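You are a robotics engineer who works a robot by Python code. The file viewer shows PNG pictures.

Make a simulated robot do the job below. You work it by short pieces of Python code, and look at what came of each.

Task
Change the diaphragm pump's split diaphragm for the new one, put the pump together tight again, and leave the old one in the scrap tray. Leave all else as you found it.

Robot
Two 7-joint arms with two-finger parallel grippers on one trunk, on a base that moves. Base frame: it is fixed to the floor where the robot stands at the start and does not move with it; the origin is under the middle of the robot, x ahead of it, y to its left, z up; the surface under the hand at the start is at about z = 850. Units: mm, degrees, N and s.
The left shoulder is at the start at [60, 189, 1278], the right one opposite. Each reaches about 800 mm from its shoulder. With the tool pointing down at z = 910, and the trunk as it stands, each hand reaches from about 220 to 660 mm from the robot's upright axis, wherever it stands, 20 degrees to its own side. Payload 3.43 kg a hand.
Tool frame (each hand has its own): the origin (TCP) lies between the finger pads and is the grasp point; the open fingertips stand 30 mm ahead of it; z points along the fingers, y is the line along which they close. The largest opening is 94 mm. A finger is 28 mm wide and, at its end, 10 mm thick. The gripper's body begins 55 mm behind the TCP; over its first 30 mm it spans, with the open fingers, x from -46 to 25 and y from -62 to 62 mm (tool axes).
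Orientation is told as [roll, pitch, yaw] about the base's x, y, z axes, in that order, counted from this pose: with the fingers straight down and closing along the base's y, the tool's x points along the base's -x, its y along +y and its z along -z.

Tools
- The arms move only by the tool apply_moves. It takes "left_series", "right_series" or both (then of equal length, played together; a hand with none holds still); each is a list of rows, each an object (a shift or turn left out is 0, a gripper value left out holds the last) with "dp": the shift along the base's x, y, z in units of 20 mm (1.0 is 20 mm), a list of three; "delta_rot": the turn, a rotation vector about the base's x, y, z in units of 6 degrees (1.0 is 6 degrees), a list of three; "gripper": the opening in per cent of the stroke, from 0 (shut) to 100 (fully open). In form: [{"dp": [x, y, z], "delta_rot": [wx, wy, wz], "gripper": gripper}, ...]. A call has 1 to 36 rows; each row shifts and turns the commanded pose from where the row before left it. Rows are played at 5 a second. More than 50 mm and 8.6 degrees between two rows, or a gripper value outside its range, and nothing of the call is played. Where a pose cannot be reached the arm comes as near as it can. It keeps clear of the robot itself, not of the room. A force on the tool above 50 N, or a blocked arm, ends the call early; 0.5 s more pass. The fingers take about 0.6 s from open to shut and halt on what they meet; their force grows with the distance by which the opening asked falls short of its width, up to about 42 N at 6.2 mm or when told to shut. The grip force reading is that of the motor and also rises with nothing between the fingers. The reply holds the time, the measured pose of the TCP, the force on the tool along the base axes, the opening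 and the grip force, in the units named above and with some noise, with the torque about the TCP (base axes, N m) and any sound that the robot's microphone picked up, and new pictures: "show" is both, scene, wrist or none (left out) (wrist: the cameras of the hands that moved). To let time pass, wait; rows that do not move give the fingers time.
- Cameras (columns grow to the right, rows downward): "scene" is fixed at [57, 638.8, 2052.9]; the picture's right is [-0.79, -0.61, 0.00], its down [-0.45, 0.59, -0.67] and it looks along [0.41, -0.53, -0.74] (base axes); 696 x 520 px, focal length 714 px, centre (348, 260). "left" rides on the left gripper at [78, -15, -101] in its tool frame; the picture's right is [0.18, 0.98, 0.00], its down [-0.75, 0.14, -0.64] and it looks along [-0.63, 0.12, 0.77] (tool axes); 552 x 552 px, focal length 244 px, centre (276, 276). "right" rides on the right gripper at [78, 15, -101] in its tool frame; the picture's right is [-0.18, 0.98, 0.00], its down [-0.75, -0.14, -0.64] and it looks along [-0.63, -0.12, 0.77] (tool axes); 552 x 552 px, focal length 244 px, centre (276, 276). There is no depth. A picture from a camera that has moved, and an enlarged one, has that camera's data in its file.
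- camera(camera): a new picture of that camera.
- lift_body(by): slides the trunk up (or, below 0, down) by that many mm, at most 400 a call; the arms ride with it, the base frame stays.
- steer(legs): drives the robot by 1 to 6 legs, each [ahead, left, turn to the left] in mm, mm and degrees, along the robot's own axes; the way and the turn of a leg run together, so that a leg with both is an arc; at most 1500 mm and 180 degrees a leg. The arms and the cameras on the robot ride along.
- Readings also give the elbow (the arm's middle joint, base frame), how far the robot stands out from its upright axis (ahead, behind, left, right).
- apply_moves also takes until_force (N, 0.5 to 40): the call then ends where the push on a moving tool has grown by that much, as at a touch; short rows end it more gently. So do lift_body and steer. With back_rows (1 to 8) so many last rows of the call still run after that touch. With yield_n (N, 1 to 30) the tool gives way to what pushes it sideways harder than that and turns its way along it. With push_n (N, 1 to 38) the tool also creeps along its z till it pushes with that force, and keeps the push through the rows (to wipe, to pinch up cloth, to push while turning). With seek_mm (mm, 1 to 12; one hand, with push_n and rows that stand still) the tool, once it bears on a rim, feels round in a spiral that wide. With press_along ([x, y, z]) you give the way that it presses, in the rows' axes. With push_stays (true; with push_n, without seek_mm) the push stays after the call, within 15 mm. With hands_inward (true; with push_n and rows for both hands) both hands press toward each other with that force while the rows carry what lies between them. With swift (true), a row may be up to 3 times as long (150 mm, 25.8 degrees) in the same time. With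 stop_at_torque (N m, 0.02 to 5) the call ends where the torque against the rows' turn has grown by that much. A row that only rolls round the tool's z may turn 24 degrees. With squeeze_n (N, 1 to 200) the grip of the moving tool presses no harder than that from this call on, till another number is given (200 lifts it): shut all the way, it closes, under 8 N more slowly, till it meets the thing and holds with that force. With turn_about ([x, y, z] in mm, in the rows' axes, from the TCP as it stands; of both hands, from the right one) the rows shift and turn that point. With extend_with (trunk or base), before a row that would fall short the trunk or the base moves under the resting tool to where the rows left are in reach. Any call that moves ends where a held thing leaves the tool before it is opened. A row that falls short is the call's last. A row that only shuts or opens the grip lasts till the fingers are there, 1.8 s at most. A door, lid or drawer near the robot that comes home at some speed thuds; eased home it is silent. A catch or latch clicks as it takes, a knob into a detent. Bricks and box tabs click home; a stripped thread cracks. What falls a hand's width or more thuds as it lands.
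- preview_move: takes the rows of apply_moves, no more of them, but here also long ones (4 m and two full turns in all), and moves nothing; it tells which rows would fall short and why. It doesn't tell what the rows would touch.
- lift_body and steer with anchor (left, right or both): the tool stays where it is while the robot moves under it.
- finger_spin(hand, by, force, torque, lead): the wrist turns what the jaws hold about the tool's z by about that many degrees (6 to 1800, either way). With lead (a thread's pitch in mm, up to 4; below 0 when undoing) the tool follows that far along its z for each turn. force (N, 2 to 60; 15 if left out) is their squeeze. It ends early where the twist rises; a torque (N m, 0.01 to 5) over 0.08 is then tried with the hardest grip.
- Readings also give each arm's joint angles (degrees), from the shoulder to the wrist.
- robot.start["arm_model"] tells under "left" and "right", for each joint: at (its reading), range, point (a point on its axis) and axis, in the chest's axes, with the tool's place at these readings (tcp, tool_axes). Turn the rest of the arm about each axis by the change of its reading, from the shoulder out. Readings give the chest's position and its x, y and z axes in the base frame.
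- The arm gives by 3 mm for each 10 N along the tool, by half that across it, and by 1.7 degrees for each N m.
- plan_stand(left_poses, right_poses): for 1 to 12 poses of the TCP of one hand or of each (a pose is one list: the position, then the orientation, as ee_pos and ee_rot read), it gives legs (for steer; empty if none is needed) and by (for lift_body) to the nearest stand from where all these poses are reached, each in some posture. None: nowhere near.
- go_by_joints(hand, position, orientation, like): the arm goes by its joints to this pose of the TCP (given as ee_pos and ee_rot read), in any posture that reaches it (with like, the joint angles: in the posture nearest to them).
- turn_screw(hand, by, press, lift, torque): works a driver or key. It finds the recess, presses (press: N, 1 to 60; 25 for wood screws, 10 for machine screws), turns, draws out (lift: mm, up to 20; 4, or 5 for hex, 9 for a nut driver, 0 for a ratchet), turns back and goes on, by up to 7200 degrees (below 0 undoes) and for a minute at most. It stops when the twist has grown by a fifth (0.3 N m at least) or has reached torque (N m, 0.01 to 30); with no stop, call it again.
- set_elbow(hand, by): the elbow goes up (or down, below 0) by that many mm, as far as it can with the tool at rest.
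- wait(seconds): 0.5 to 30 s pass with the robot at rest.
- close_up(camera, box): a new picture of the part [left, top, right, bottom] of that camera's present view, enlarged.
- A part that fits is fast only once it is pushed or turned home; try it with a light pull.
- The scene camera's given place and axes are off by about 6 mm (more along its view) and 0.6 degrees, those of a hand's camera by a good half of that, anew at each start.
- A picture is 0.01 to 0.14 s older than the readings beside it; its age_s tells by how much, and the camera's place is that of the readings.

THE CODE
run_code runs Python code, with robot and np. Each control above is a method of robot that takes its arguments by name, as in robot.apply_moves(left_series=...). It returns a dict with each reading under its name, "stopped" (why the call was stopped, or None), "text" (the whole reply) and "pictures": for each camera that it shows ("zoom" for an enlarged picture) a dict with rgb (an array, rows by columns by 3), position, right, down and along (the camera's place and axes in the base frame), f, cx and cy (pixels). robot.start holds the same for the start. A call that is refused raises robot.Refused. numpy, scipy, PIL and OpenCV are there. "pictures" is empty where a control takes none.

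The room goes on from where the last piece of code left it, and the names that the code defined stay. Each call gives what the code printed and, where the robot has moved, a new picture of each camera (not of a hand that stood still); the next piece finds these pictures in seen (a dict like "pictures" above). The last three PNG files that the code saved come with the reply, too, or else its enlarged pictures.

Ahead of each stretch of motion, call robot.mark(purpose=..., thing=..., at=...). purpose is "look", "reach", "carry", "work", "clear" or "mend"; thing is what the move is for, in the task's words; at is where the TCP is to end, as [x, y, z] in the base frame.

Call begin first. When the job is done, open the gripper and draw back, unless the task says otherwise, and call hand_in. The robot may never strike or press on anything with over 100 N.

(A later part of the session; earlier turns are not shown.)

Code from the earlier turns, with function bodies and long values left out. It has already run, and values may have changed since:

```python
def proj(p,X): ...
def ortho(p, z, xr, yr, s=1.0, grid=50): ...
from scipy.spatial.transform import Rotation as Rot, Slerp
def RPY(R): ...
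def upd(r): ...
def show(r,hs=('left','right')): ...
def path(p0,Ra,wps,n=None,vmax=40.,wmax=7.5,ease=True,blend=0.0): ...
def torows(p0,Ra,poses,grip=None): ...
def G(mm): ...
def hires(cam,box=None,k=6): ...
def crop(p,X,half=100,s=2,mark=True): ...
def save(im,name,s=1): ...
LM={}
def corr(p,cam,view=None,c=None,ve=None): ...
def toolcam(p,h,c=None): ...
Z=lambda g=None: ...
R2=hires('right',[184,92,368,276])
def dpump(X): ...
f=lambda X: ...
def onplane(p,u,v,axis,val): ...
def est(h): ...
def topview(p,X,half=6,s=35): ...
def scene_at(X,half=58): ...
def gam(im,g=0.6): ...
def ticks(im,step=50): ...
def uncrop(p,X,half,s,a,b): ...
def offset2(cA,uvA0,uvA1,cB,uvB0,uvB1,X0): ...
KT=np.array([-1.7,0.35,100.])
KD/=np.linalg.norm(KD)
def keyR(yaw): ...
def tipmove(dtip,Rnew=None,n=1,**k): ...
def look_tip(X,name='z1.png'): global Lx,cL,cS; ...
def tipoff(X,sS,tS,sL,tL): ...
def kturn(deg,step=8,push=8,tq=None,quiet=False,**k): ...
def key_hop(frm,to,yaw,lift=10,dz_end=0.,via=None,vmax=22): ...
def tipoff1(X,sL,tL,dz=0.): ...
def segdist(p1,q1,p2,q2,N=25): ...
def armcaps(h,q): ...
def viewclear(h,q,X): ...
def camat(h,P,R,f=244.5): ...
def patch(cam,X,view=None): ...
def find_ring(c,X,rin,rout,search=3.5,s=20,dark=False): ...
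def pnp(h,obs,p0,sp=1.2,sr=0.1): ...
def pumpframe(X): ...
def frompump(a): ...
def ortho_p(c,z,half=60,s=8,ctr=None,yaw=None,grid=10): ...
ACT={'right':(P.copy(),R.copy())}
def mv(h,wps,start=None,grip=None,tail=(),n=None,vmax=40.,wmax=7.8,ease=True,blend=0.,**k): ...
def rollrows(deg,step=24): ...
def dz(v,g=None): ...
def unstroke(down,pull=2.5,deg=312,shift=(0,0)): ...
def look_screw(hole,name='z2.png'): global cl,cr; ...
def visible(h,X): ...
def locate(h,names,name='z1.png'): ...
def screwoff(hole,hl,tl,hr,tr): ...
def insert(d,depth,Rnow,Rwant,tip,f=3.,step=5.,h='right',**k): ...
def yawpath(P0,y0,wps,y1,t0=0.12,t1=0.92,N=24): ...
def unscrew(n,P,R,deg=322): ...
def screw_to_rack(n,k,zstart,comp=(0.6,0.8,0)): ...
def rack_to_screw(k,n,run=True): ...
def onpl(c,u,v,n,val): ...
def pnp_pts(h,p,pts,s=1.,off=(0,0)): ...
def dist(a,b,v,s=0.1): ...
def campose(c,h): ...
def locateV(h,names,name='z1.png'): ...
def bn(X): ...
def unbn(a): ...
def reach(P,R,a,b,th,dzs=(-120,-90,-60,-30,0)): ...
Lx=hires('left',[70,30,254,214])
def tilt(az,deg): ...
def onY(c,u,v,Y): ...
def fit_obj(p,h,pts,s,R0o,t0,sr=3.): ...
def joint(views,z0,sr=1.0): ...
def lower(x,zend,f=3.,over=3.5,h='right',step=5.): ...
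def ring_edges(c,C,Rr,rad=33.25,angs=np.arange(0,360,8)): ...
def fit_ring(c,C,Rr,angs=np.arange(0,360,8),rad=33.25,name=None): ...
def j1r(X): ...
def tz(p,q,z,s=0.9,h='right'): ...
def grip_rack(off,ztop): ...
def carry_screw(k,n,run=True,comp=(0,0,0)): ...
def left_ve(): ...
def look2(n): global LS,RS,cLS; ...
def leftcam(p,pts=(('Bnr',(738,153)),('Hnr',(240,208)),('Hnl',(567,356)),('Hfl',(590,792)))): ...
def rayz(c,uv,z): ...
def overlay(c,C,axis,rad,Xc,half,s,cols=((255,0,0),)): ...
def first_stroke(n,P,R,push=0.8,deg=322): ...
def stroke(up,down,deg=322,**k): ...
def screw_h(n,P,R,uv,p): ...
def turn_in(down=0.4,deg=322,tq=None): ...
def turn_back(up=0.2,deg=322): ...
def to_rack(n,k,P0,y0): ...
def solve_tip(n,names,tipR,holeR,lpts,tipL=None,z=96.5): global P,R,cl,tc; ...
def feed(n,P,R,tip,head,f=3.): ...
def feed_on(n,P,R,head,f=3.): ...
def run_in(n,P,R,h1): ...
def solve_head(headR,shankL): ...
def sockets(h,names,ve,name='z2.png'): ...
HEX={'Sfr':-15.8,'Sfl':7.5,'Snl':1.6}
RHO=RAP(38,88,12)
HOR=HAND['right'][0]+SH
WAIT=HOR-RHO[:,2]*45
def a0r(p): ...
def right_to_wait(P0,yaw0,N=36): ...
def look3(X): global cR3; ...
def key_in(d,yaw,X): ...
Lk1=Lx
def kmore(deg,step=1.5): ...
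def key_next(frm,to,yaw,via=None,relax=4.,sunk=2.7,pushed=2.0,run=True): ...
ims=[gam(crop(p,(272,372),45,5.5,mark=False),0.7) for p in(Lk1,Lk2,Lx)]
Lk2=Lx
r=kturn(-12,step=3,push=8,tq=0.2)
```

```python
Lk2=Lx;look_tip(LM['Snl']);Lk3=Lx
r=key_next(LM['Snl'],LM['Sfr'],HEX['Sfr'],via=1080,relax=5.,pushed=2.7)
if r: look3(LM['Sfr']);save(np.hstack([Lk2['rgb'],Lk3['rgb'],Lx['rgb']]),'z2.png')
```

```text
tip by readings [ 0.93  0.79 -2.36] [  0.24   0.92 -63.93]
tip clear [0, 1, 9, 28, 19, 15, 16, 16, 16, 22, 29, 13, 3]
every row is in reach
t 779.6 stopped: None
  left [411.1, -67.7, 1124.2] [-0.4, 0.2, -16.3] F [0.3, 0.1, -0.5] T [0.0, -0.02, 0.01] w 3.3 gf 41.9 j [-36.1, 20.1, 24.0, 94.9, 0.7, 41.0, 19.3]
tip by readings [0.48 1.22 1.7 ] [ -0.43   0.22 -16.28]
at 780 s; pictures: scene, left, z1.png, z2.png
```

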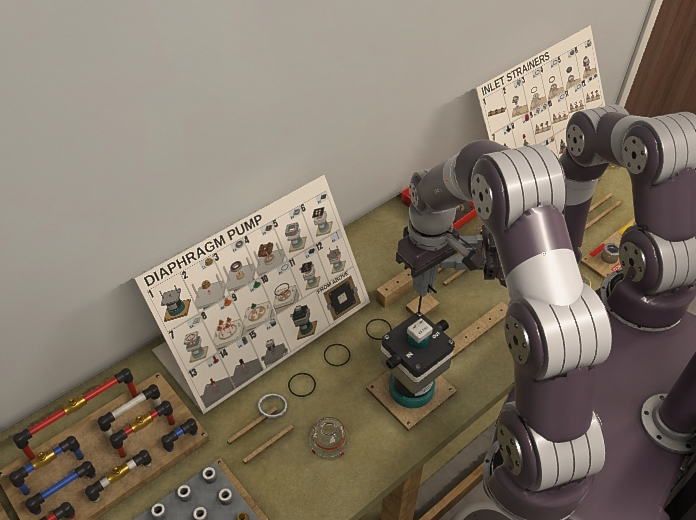

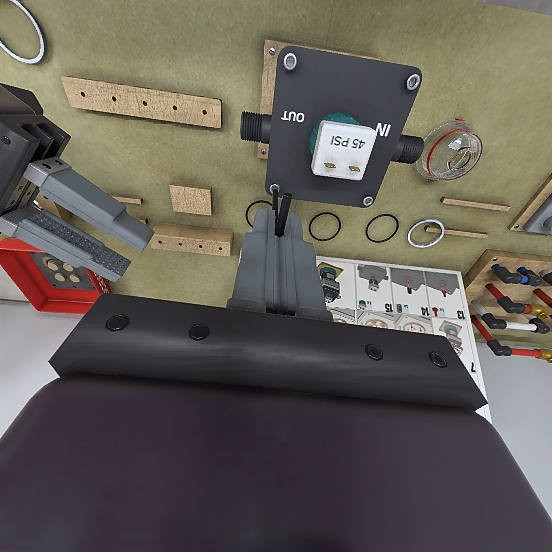

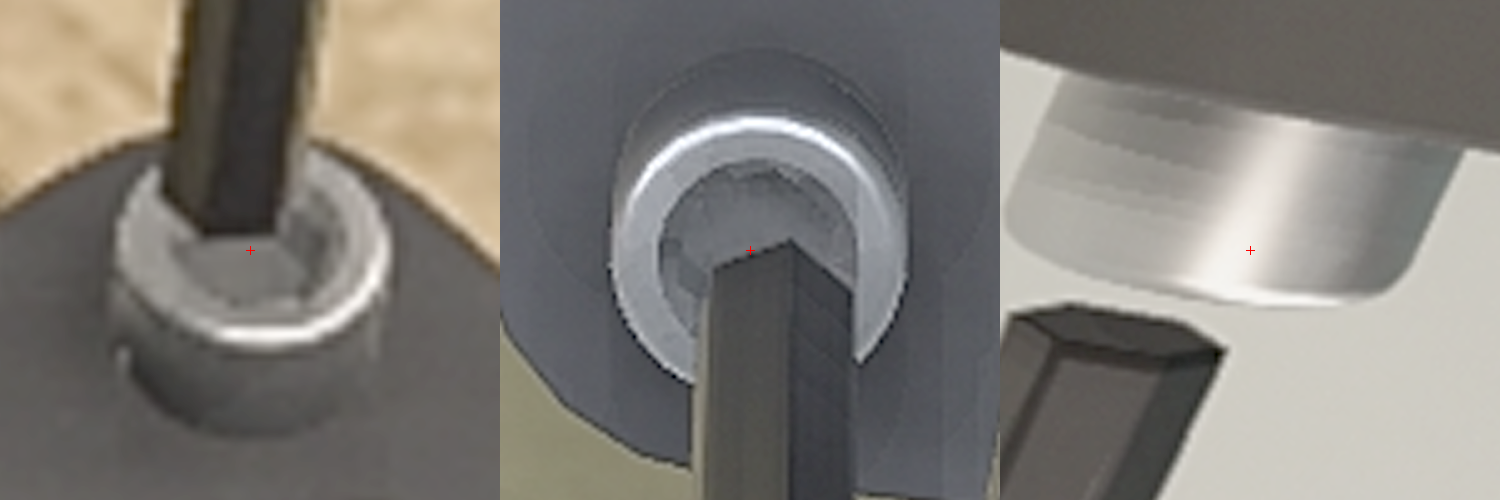

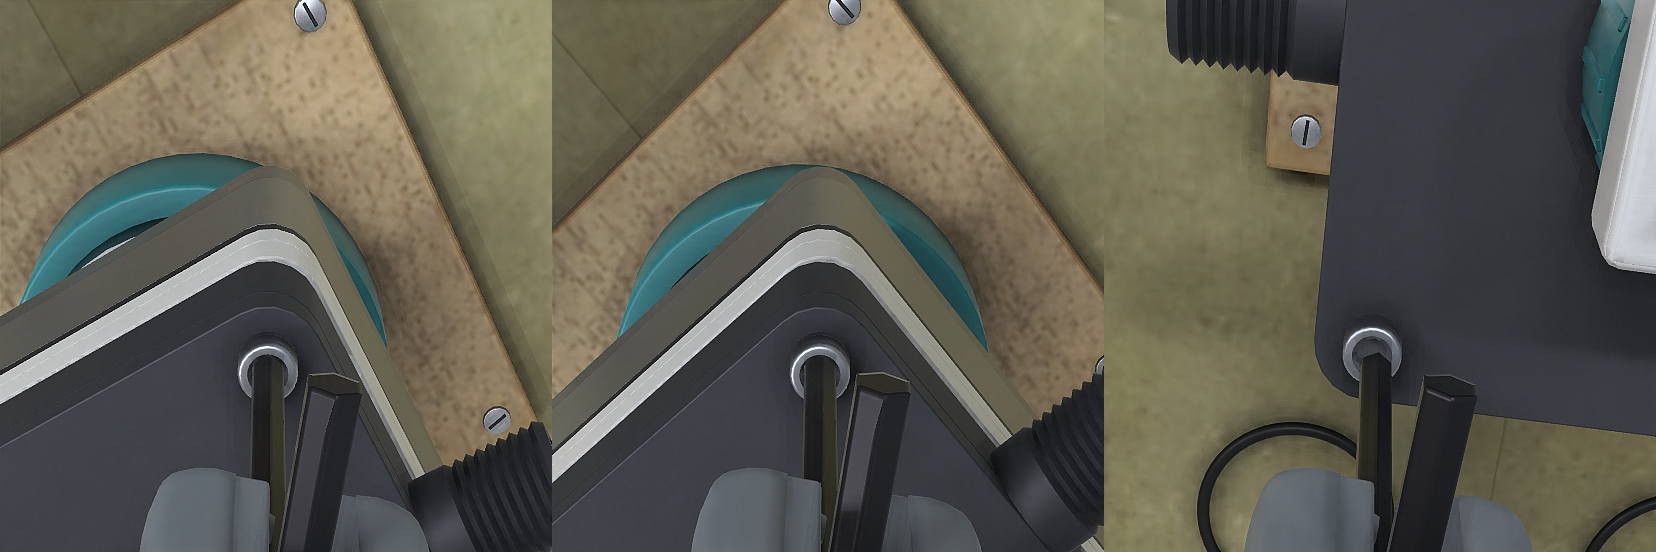

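```python
d=tipoff(LM['Sfr'],(253,238),(277,233),(260,255),(291,240))
if np.linalg.norm(d[:2])<3 and 0.3<d[2]<5:
    d[2]=min(d[2],1.3)
    r=key_in(d,HEX['Sfr'],LM['Sfr'])
    look3(LM['Sfr'])
```

```text
tip offset [1.   0.37 2.37] res [-0.22 -0.2  -0.01 -0.13]
t 781.3 stopped: None
  left [411.3, -69.4, 1121.0] [-0.1, 0.8, -15.9] F [1.1, 0.0, 1.5] T [-0.01, -0.05, -0.02] w 3.3 gf 41.3 j [-36.4, 21.0, 24.2, 94.3, 0.5, 41.0, 20.2]
sank below the top by 2.4617665796990424
tip by readings [ 0.01  0.09 -2.07] [ -0.11   0.71 -15.81]
at 781 s; pictures: scene, left, z1.png
```

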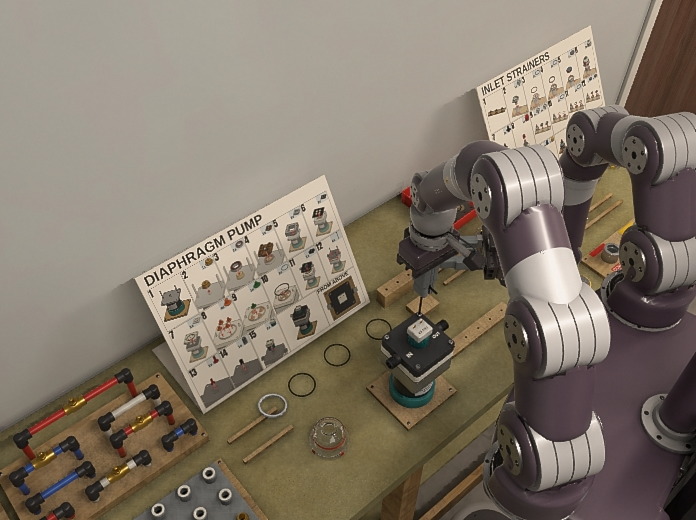

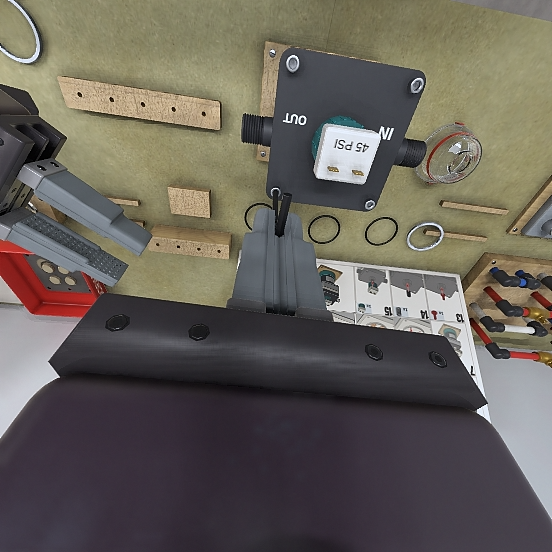

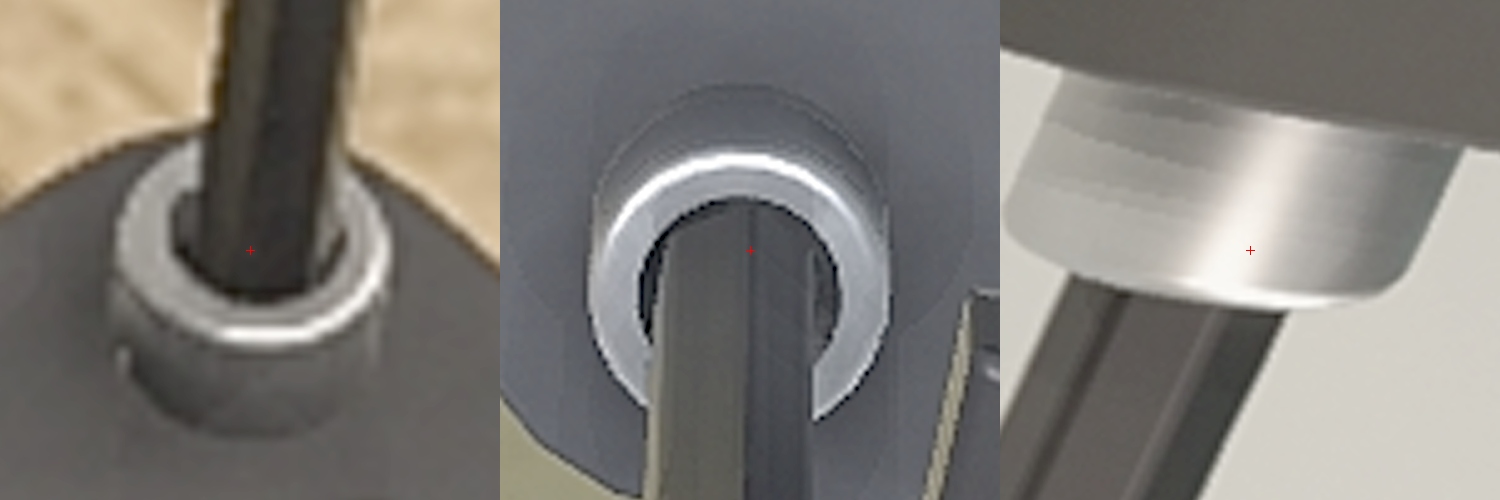

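```python
robot.mark(purpose='work',thing='head screw fr',at=(LM['Sfr']+[0,0,97.3]).tolist())
r=kturn(-60,step=3,push=7,tq=0.44)
look3(LM['Sfr'])
```

```text
t 789.3 stopped: stopped in row 20 (left hand): the torque grew by the amount asked; the commanded pose is now the measured one
  left [412.8, -69.1, 1119.7] [-0.2, 0.9, -69.3] F [-2.0, -0.3, -1.4] T [0.02, 0.02, 0.19] w 3.3 gf 42.0 j [-36.6, 21.3, 24.2, 93.8, -0.5, 41.6, -32.3]
tip by readings [ 0.04  1.26 -2.81] [ -0.2    0.93 -69.28]
at 789 s; pictures: scene, left, z1.png
```

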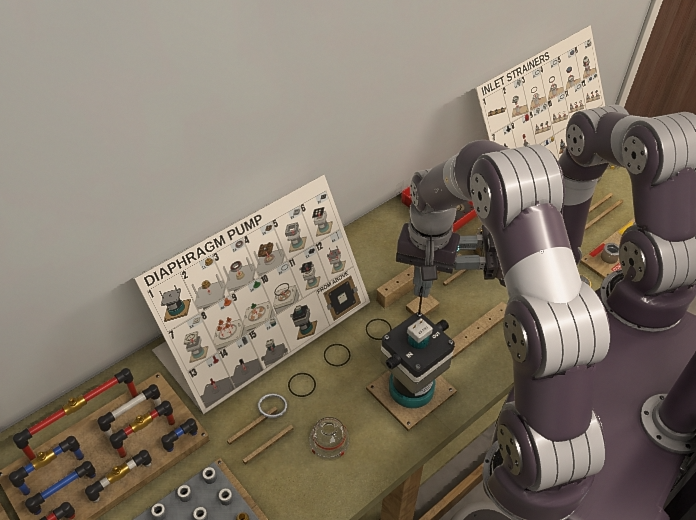

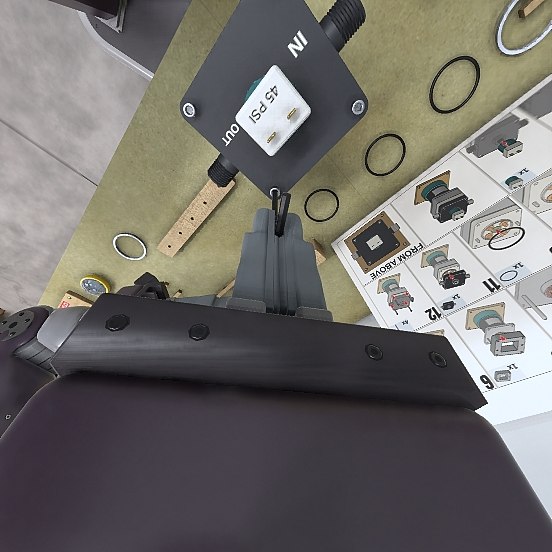

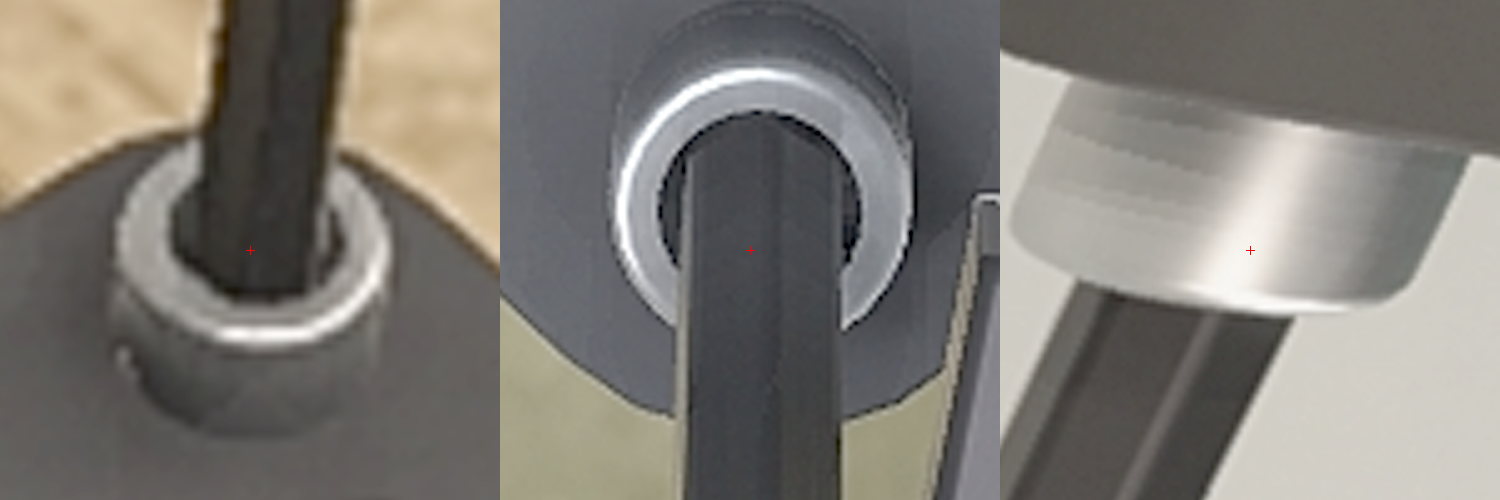

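```python
def sockets(h,names,ve,name='z2.png'):
    ims=[]
    for n in names:
        X=LM[n];c=corr(patch(h,X),h,ve=ve)
        im=ortho(c,X[2],(X[0]-5.5,X[0]+5.5),(X[1]-5.5,X[1]+5.5),50,0);ims.append(gam(im,0.8))
    save(np.hstack(ims),name)
sockets('left',['Sfl','Snr'],np.zeros(6))
p=robot.camera(camera='right')['pictures']['right'];save(p,'z1.png',1.5)
a=hires('right',[440,60,532,244]);save(a,'z3.png',0.9)
```

```text
at 789 s; pictures: z2.png, z1.png, z3.png
```

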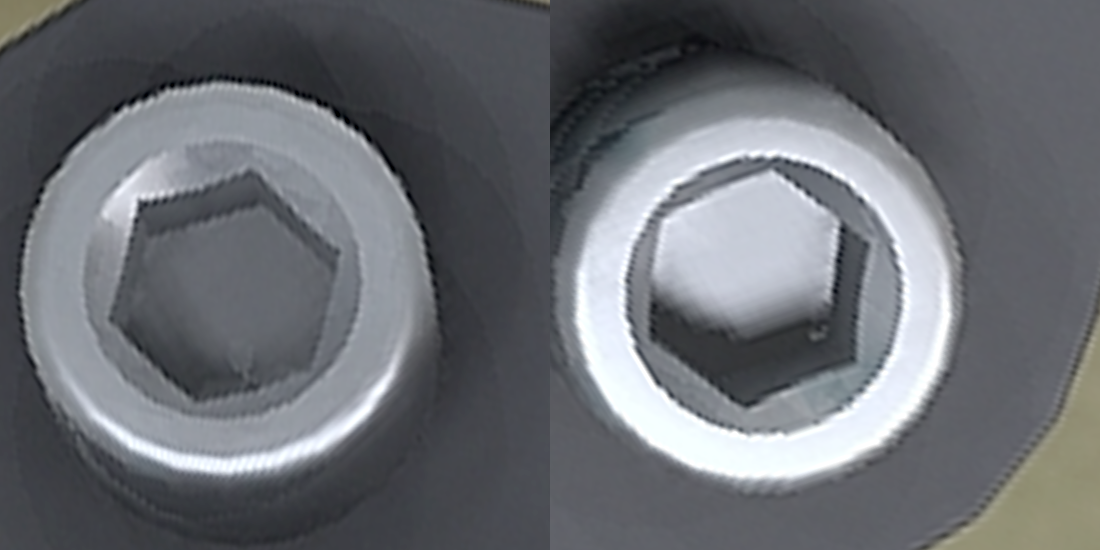

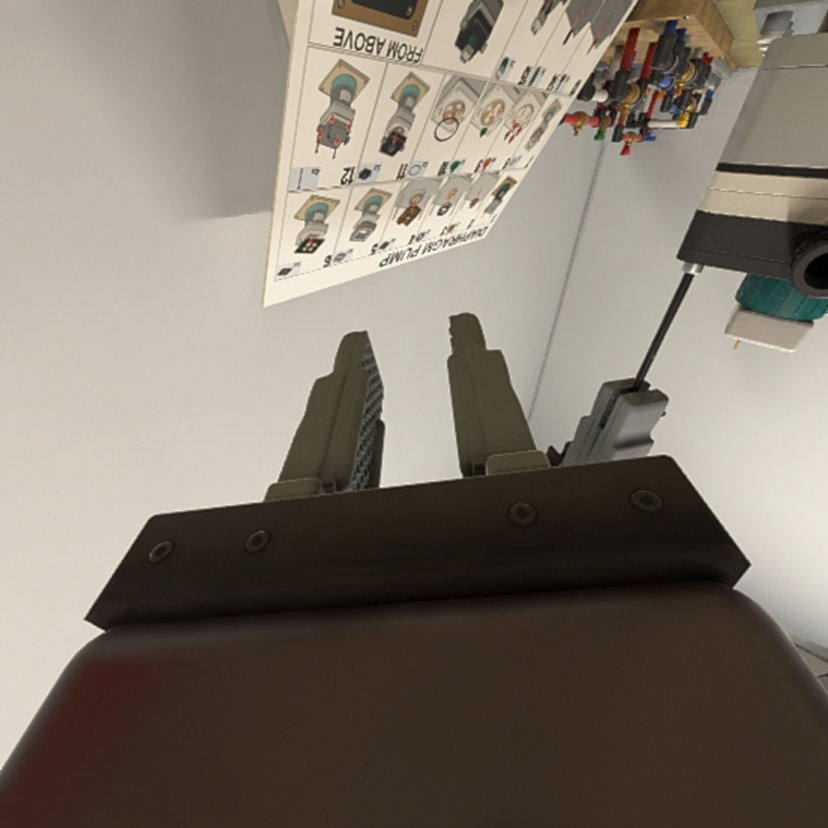

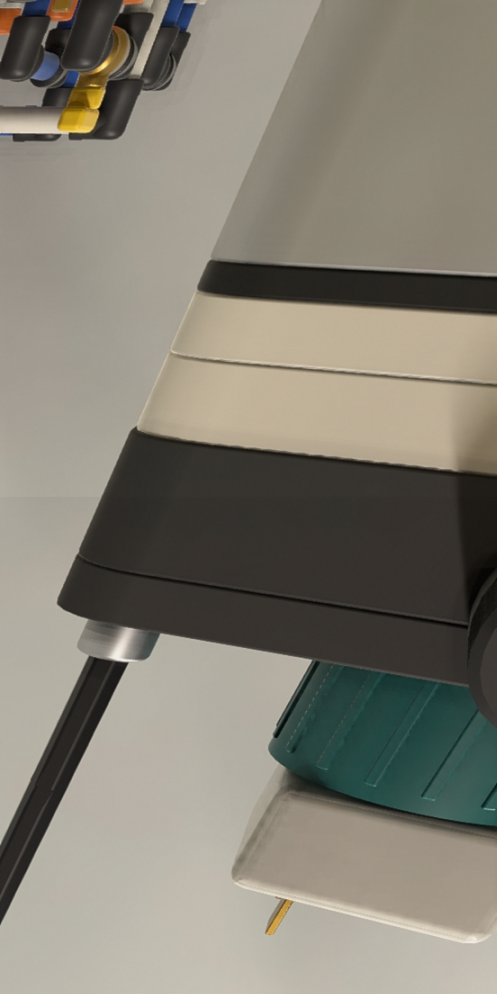

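```python
HEX['Sfl']=-74.;HEX['Snr']=-66.3
r=key_next(LM['Sfr'],LM['Sfl'],HEX['Sfl'],relax=4.,pushed=0.)
if r: look_tip(LM['Sfl'])
```

```text
tip clear [0, 1, 9, 12, 14, 14, 12, 9, 2]
every row is in reach
t 791.5 stopped: None
  left [429.0, 11.3, 1125.4] [0.0, 0.5, -74.3] F [-0.2, 0.7, -0.5] T [-0.01, -0.06, -0.02] w 3.3 gf 41.5 j [-25.2, 15.8, 26.1, 99.8, -0.7, 38.6, -48.6]
tip by readings [0.3  1.63 1.94] [  0.04   0.53 -74.3 ]
at 792 s; pictures: scene, left, z1.png
```

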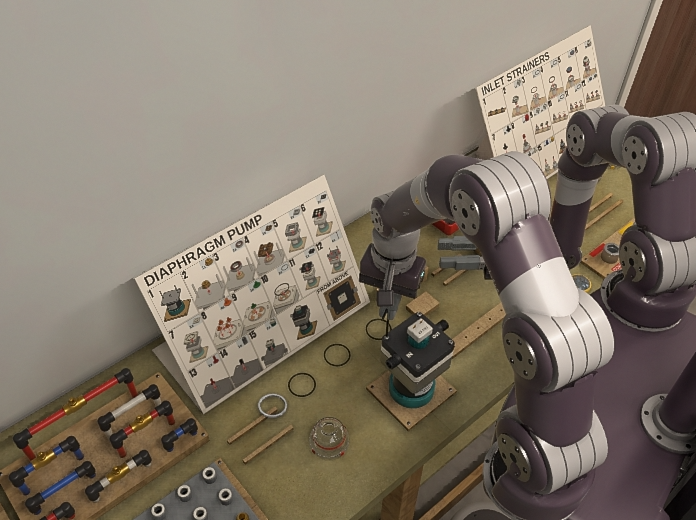

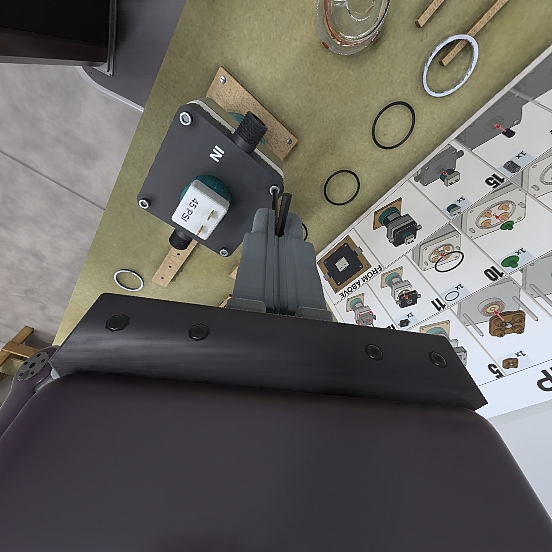

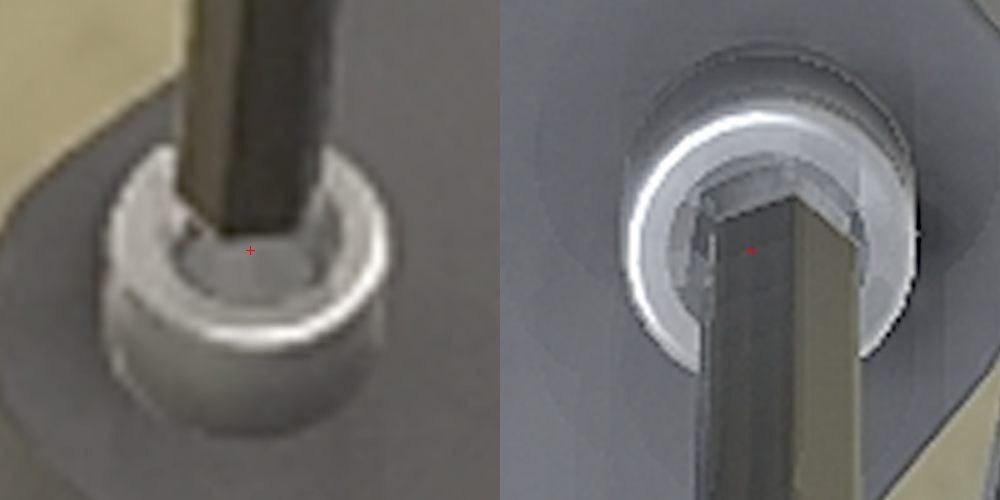

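```python
d=tipoff(LM['Sfl'],(250,235),(222,240),(272,250),(295,197))
if np.linalg.norm(d[:2])<3 and 0.3<d[2]<5:
    r=key_in(d,HEX['Sfl'],LM['Sfl'])
    P,R=est('left')
    if (P+R@KT-LM['Sfl'])[2]<-1.5:
        robot.mark(purpose='work',thing='head screw fl',at=(LM['Sfl']+[0,0,97.3]).tolist())
        r=kturn(-18,step=2.5,push=7,tq=0.46)
    look_tip(LM['Sfl'])
```

```text
tip offset [0.03 0.45 3.21] res [-0.18  0.01 -0.08  0.02]
t 792.8 stopped: stopped in row 4 (left hand): the force on the tool changed by as much as was asked; the commanded pose now lies on the row's line, as far along as the tool got
  left [430.8, 8.9, 1122.9] [-0.7, 0.9, -74.3] F [-0.3, -0.2, -0.8] T [0.0, 0.01, 0.02] w 3.3 gf 42.0 j [-25.1, 16.8, 25.8, 98.8, -0.4, 39.5, -48.9]
sank below the top by -1.387927676144475
tip by readings [0.54 0.85 0.12] [ -0.66   0.94 -74.26]
at 793 s; pictures: scene, z1.png
```

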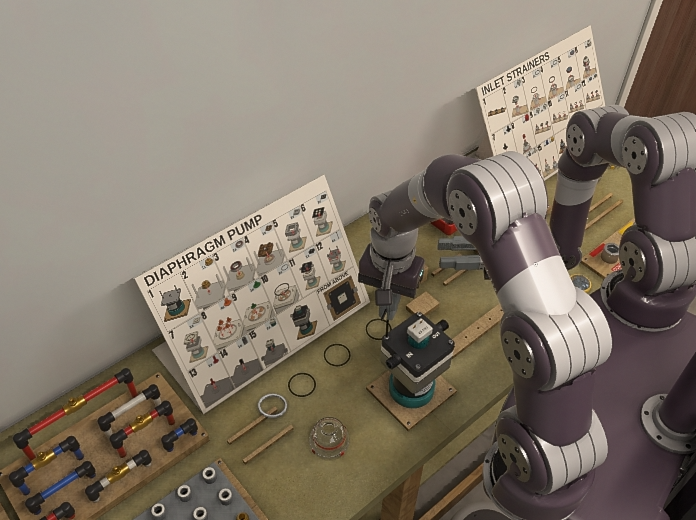

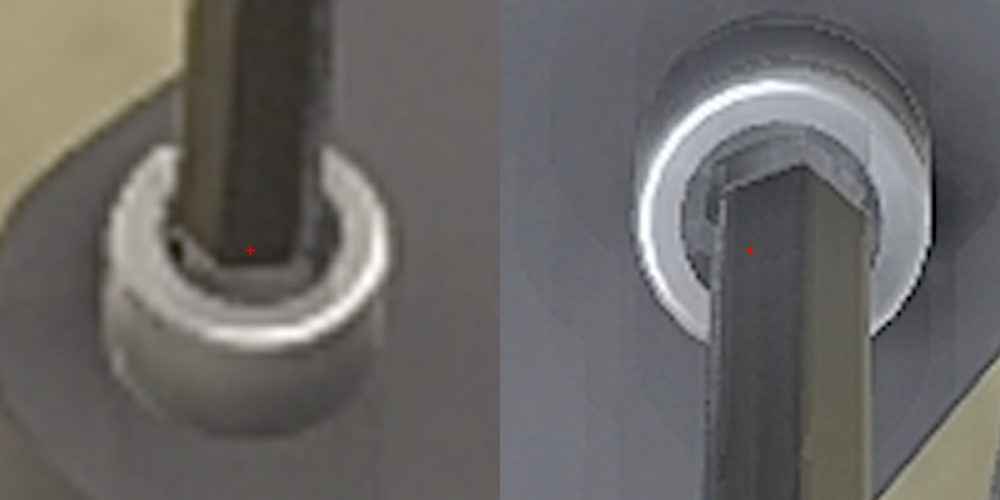

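```python
d=tipoff1(LM['Sfl'],(283,219),(307,164),dz=0.)
d2=tipoff(LM['Sfl'],(250,235),(221,267),(283,219),(307,164))
d=(d*0.7+d2*0.3);d[2]=0
P,R=est('left')
rows=[{'dp':[-d[0]/20,-d[1]/20,0.3/20]}]+[dz(-1.0)]*5
r=upd(robot.apply_moves(left_series=rows,until_force=4));show(r,('left',))
look_tip(LM['Sfl'])
```

```text
tip offset [ 0.54 -0.58 -0.04]
tip offset [ 0.46 -0.38  0.53] res [-0.11  0.01 -0.05  0.01]
t 794.7 stopped: stopped in row 6 (left hand): the force on the tool changed by as much as was asked; the commanded pose now lies on the row's line, as far along as the tool got
  left [429.6, 9.5, 1120.0] [-0.3, 0.6, -74.2] F [0.6, 0.0, -0.4] T [-0.07, 0.02, -0.01] w 3.3 gf 42.3 j [-25.0, 16.4, 26.4, 99.5, -0.4, 38.1, -48.9]
tip by readings [ 0.65  1.08 -2.56] [ -0.22   0.59 -74.17]
at 795 s; pictures: scene, z1.png
```

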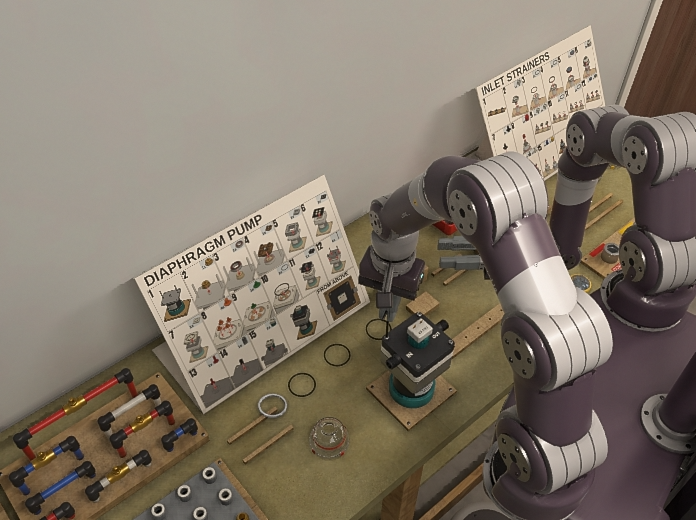

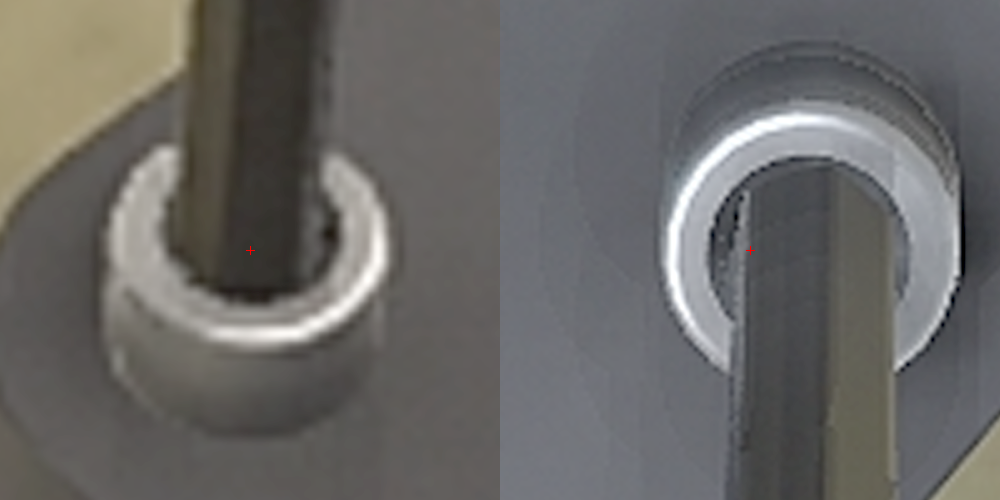

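```python
robot.mark(purpose='work',thing='head screw fl',at=(LM['Sfl']+[0,0,97.3]).tolist())
r=kmore(-15,step=2.5)
```

```text
t 796.5 stopped: None
  left [429.4, 9.0, 1119.9] [0.1, 0.7, -88.6] F [-1.1, -0.3, 6.6] T [0.01, -0.1, 0.34] w 3.4 gf 42.2 j [-25.3, 16.4, 26.4, 99.6, -1.1, 37.7, -62.4]
at 796 s; pictures: scene, left
```

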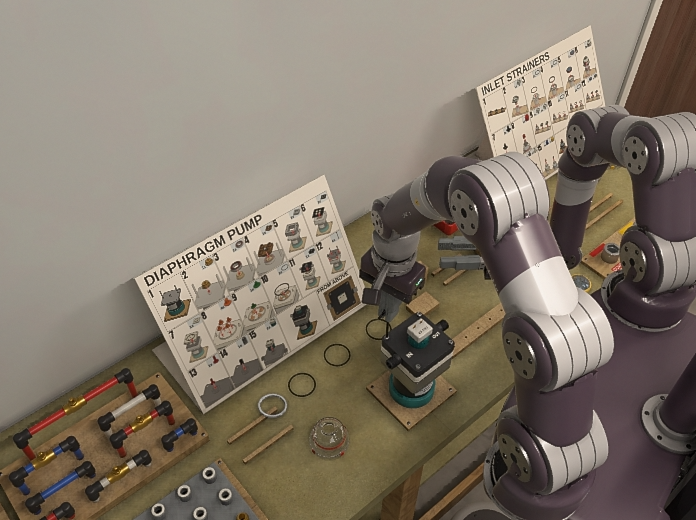

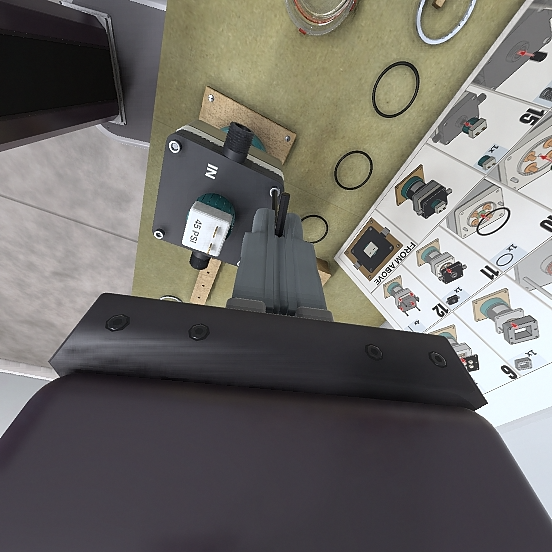

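```python
r=kmore(-7,step=2.5)
```

```text
t 797.6 stopped: None
  left [429.6, 9.2, 1119.9] [0.0, 0.6, -95.3] F [-1.1, -0.3, 6.7] T [-0.03, -0.17, 0.43] w 3.5 gf 42.0 j [-25.2, 16.4, 26.4, 99.6, -0.9, 37.7, -69.3]
at 798 s; pictures: scene, left
```

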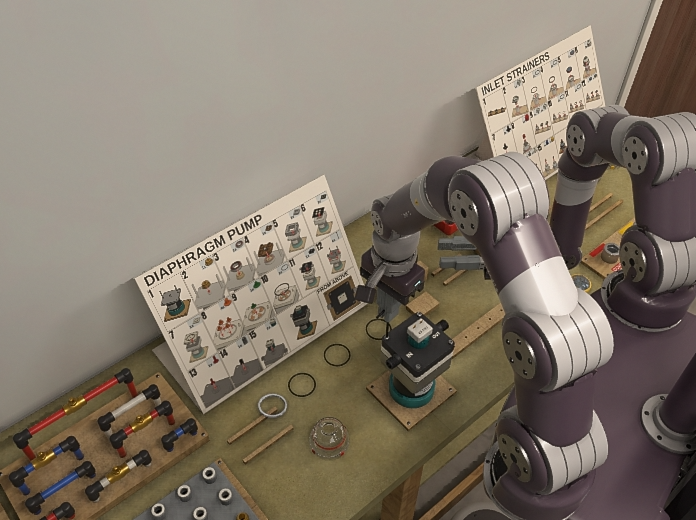

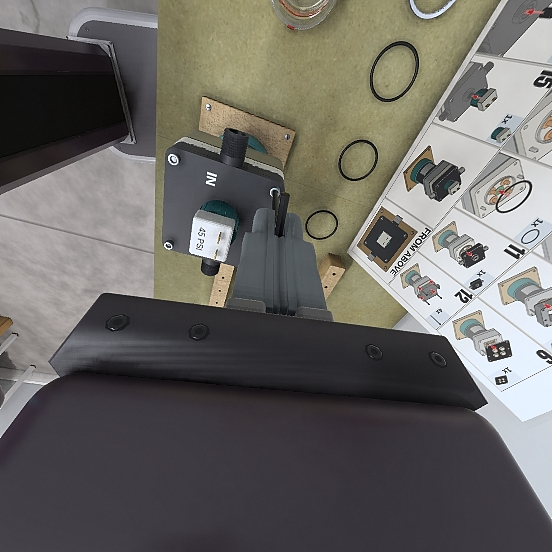

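```python
P,R=est('left');T0=P+R@KT
RLH=np.c_[RHO[:,1],RHO[:,2],RHO[:,0]]@Rot.from_rotvec(np.cross(KD,[0,0,1.])).as_matrix()
KT2=KT+[0,0,0.5]
TH=HOR+RHO@np.array([17.,0,24.])
Rr=Rot.from_euler('z',5,degrees=True).as_matrix()@R
ps=[(T0,Rr),(T0+[0,0,4],Rr),(T0+[0,0,13],Rr)]
sl=Slerp([0,1],Rot.from_matrix([Rr,RLH]))
A=T0+[0,0,13];w=[(A+[15,-15,12],sl(0.12).as_matrix()),(A+(TH-A)*0.55+[18,0,14],sl(0.62).as_matrix()),(TH+[3,14,2],RLH),(TH,RLH)]
ps+=path(A,Rr,w,vmax=28,wmax=8,blend=0.6)
print([round(dpump(q)) for q,Q in ps],RPY(RLH),TH-RLH@KT2)
tcp=[(q-Q@KT2,Q) for q,Q in ps]
rows=torows(T0-[0,0,2]-R@KT2,R,tcp)+[Z(),Z()]
pv=robot.preview_move(left_series=rows)['text'];print(len(rows),pv)
if pv.startswith('every'):
    robot.mark(purpose='carry',thing='hex key to the right hand',at=tcp[-1][0].tolist())
    r=upd(robot.apply_moves(left_series=rows));show(r)
    ACT['left']=tcp[-1]
    RK1=hires('right',[184,92,368,368]);save(RK1,'z1.png',0.7)
    LK1=hires('left',[184,130,368,314]);save(LK1,'z2.png',0.9)
```

```text
[0, 0, 9, 17, 29, 41, 54, 67, 81, 99, 114, 121] [ -2.21 -11.36 -51.6 ] [ 476.47 -158.96 1126.13]
14 every row is in reach
t 800.6 stopped: None
  left [476.9, -157.9, 1124.2] [-2.5, -11.3, -52.4] F [0.2, 0.8, 0.5] T [0.01, -0.06, 0.04] w 3.1 gf 41.6 j [-38.0, 33.3, 19.2, 77.9, 8.3, 39.5, -20.6]
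  right [430.8, -217.5, 1046.4] [-79.8, -78.0, 117.7] F [0.4, 0.1, 0.0] T [-0.04, 0.02, -0.03] w 29.7 gf 0.0 j [36.9, 30.7, 77.6, 79.7, -74.6, -90.0, -19.6]
at 801 s; pictures: scene, left, z1.png, z2.png
```

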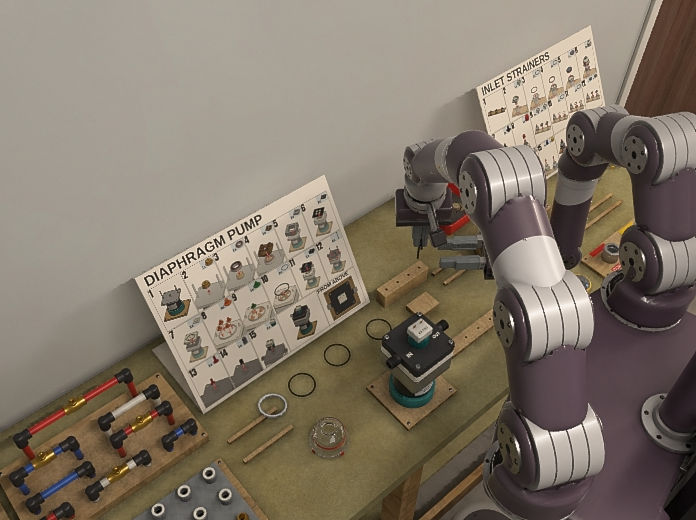

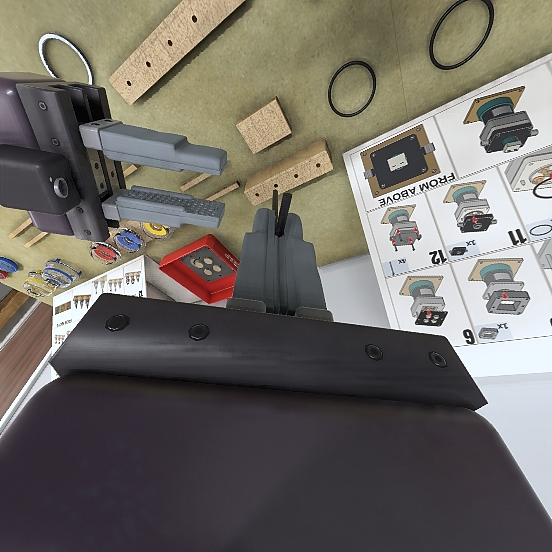

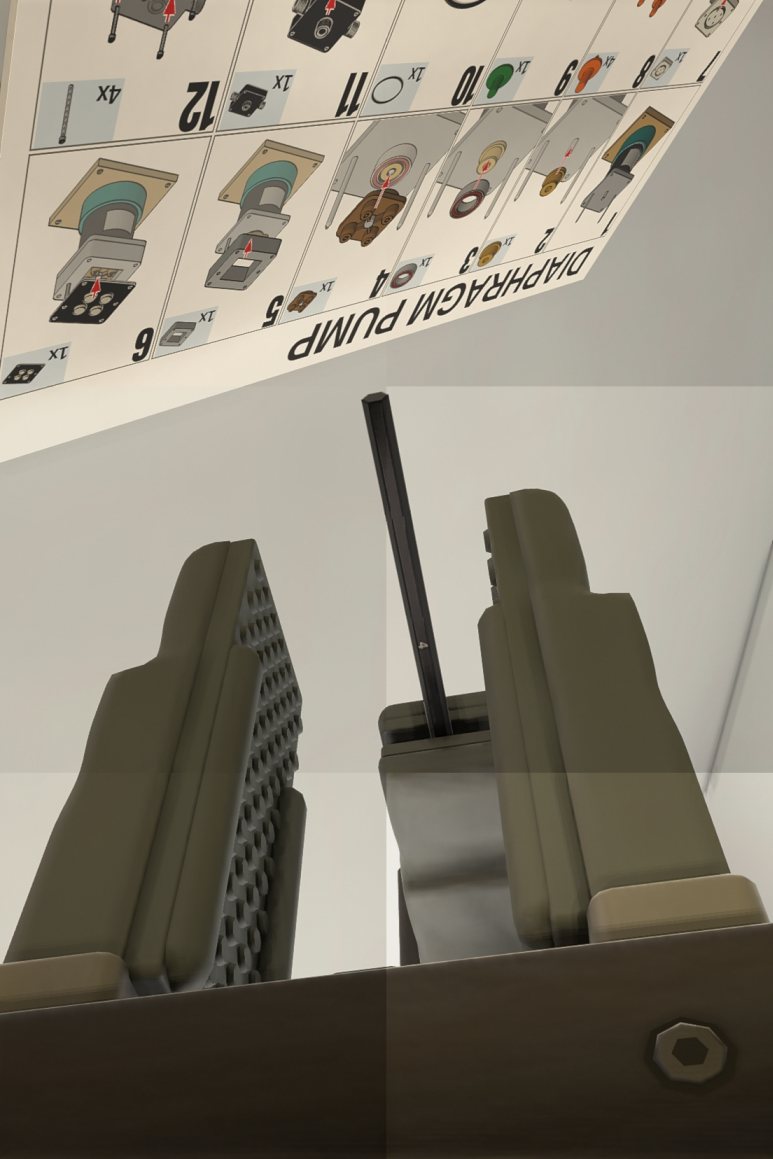

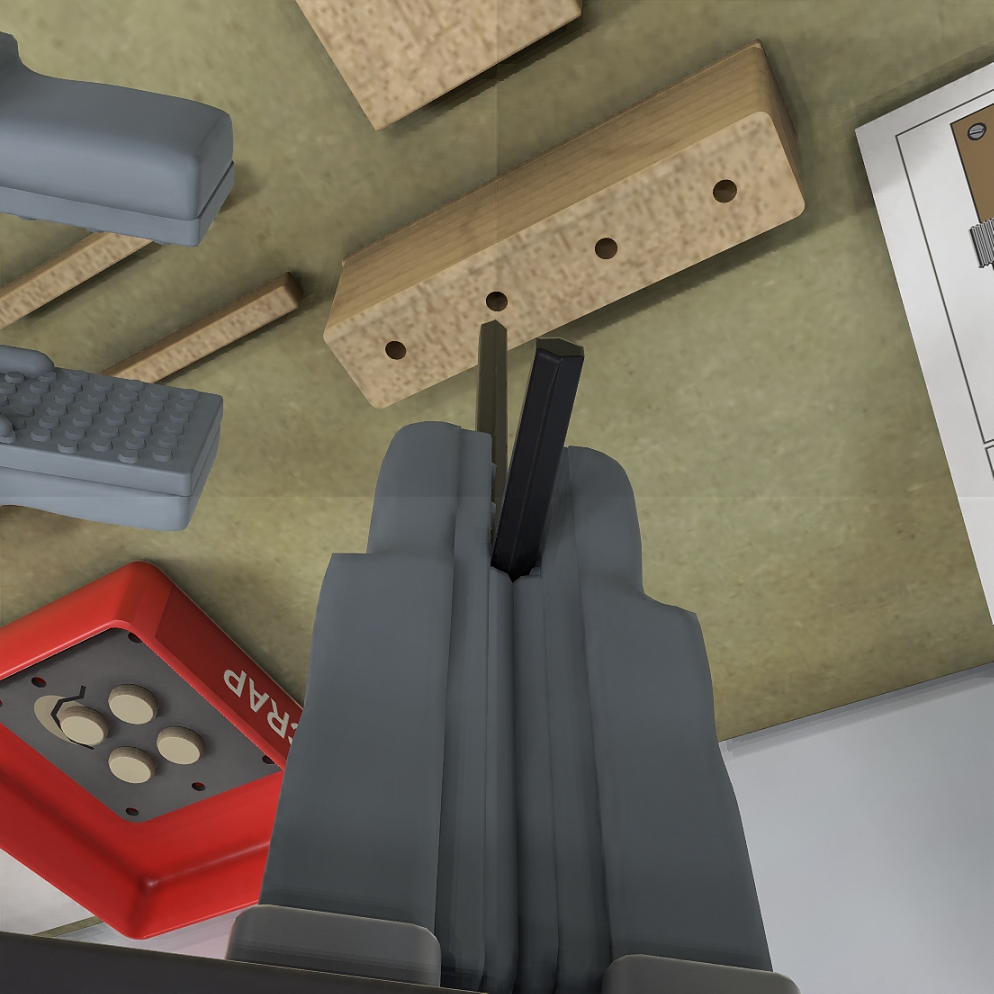

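```python
Pl,Rl=est('left');Pr,Rr_=est('right')
tipR=Rr_.T@(Pl+Rl@KT2-Pr);dirR=Rr_.T@Rl@KD;print('by readings',tipR,dirR)
for z in (tipR[2]-1.5,tipR[2],tipR[2]+1.5): print(tz(RK1,(375,398),z,0.7),tz(RK1,(440,737),z,0.7))
# right finger ends in the left picture
tl=toolcam(LK1,'left');cl=corr(LK1,'left')
for c3 in[(14,-14.85,30.3),(-14,-14.85,30.3),(14,14.85,30.3),(-14,14.85,30.3)]: print(c3,proj(cl,Pr+Rr_@np.array(c3))*0.9)
save(R2,'z1.png',0.5);print(R2['rgb'].shape)
```

```text
by readings [17.03  0.91 69.78] [ 1.   -0.   -0.01]
[15.98  0.94 68.28] [-54.36   0.79  68.28]
[15.45  0.82 69.78] [-55.52   0.67  69.78]
[14.93  0.7  71.28] [-56.69   0.55  71.28]
(14, -14.85, 30.3) [226.54 388.95]
(-14, -14.85, 30.3) [192.17 470.03]
(14, 14.85, 30.3) [236.26 189.26]
(-14, 14.85, 30.3) [199.27 253.3 ]
(1104, 1104, 3)
at 801 s; pictures: z1.png
```

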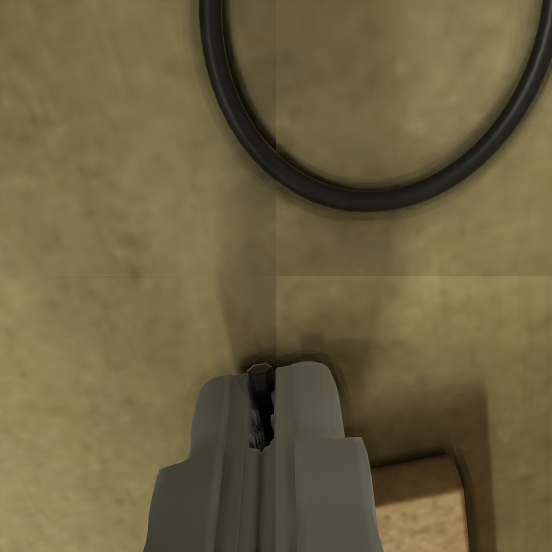

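```python
dv=RHO@np.array([-1.5,0.8,46.3])
robot.mark(purpose='reach',thing='hex key',at=(WAIT+dv).tolist())
rows=[{'dp':(dv*f/20).tolist(),'gripper':G(g)} for f,g in((0.25,26),(0.4,20),(0.25,16),(0.1,16))]+[Z(0),Z()]
r=upd(robot.apply_moves(right_series=rows,squeeze_n=200));show(r)
ACT['right']=(WAIT+dv,RHO)
RK2=hires('right',[184,92,368,368]);save(RK2,'z1.png',0.7)
LK2=hires('left',[184,130,368,314]);save(LK2,'z2.png',0.9)
```

```text
t 802.4 stopped: None
  left [477.1, -158.1, 1124.2] [-2.5, -11.1, -52.6] F [0.6, -0.5, -1.3] T [0.1, 0.04, 0.0] w 3.1 gf 42.2 j [-38.1, 33.4, 19.1, 77.8, 8.1, 39.7, -20.4]
  right [467.1, -188.3, 1046.0] [-80.1, -78.2, 118.1] F [-0.5, 0.4, 0.7] T [-0.12, -0.07, 0.05] w 3.0 gf 41.6 j [25.9, 32.0, 75.7, 77.9, -63.8, -90.4, -16.9]
at 802 s; pictures: scene, right, z1.png, z2.png
```

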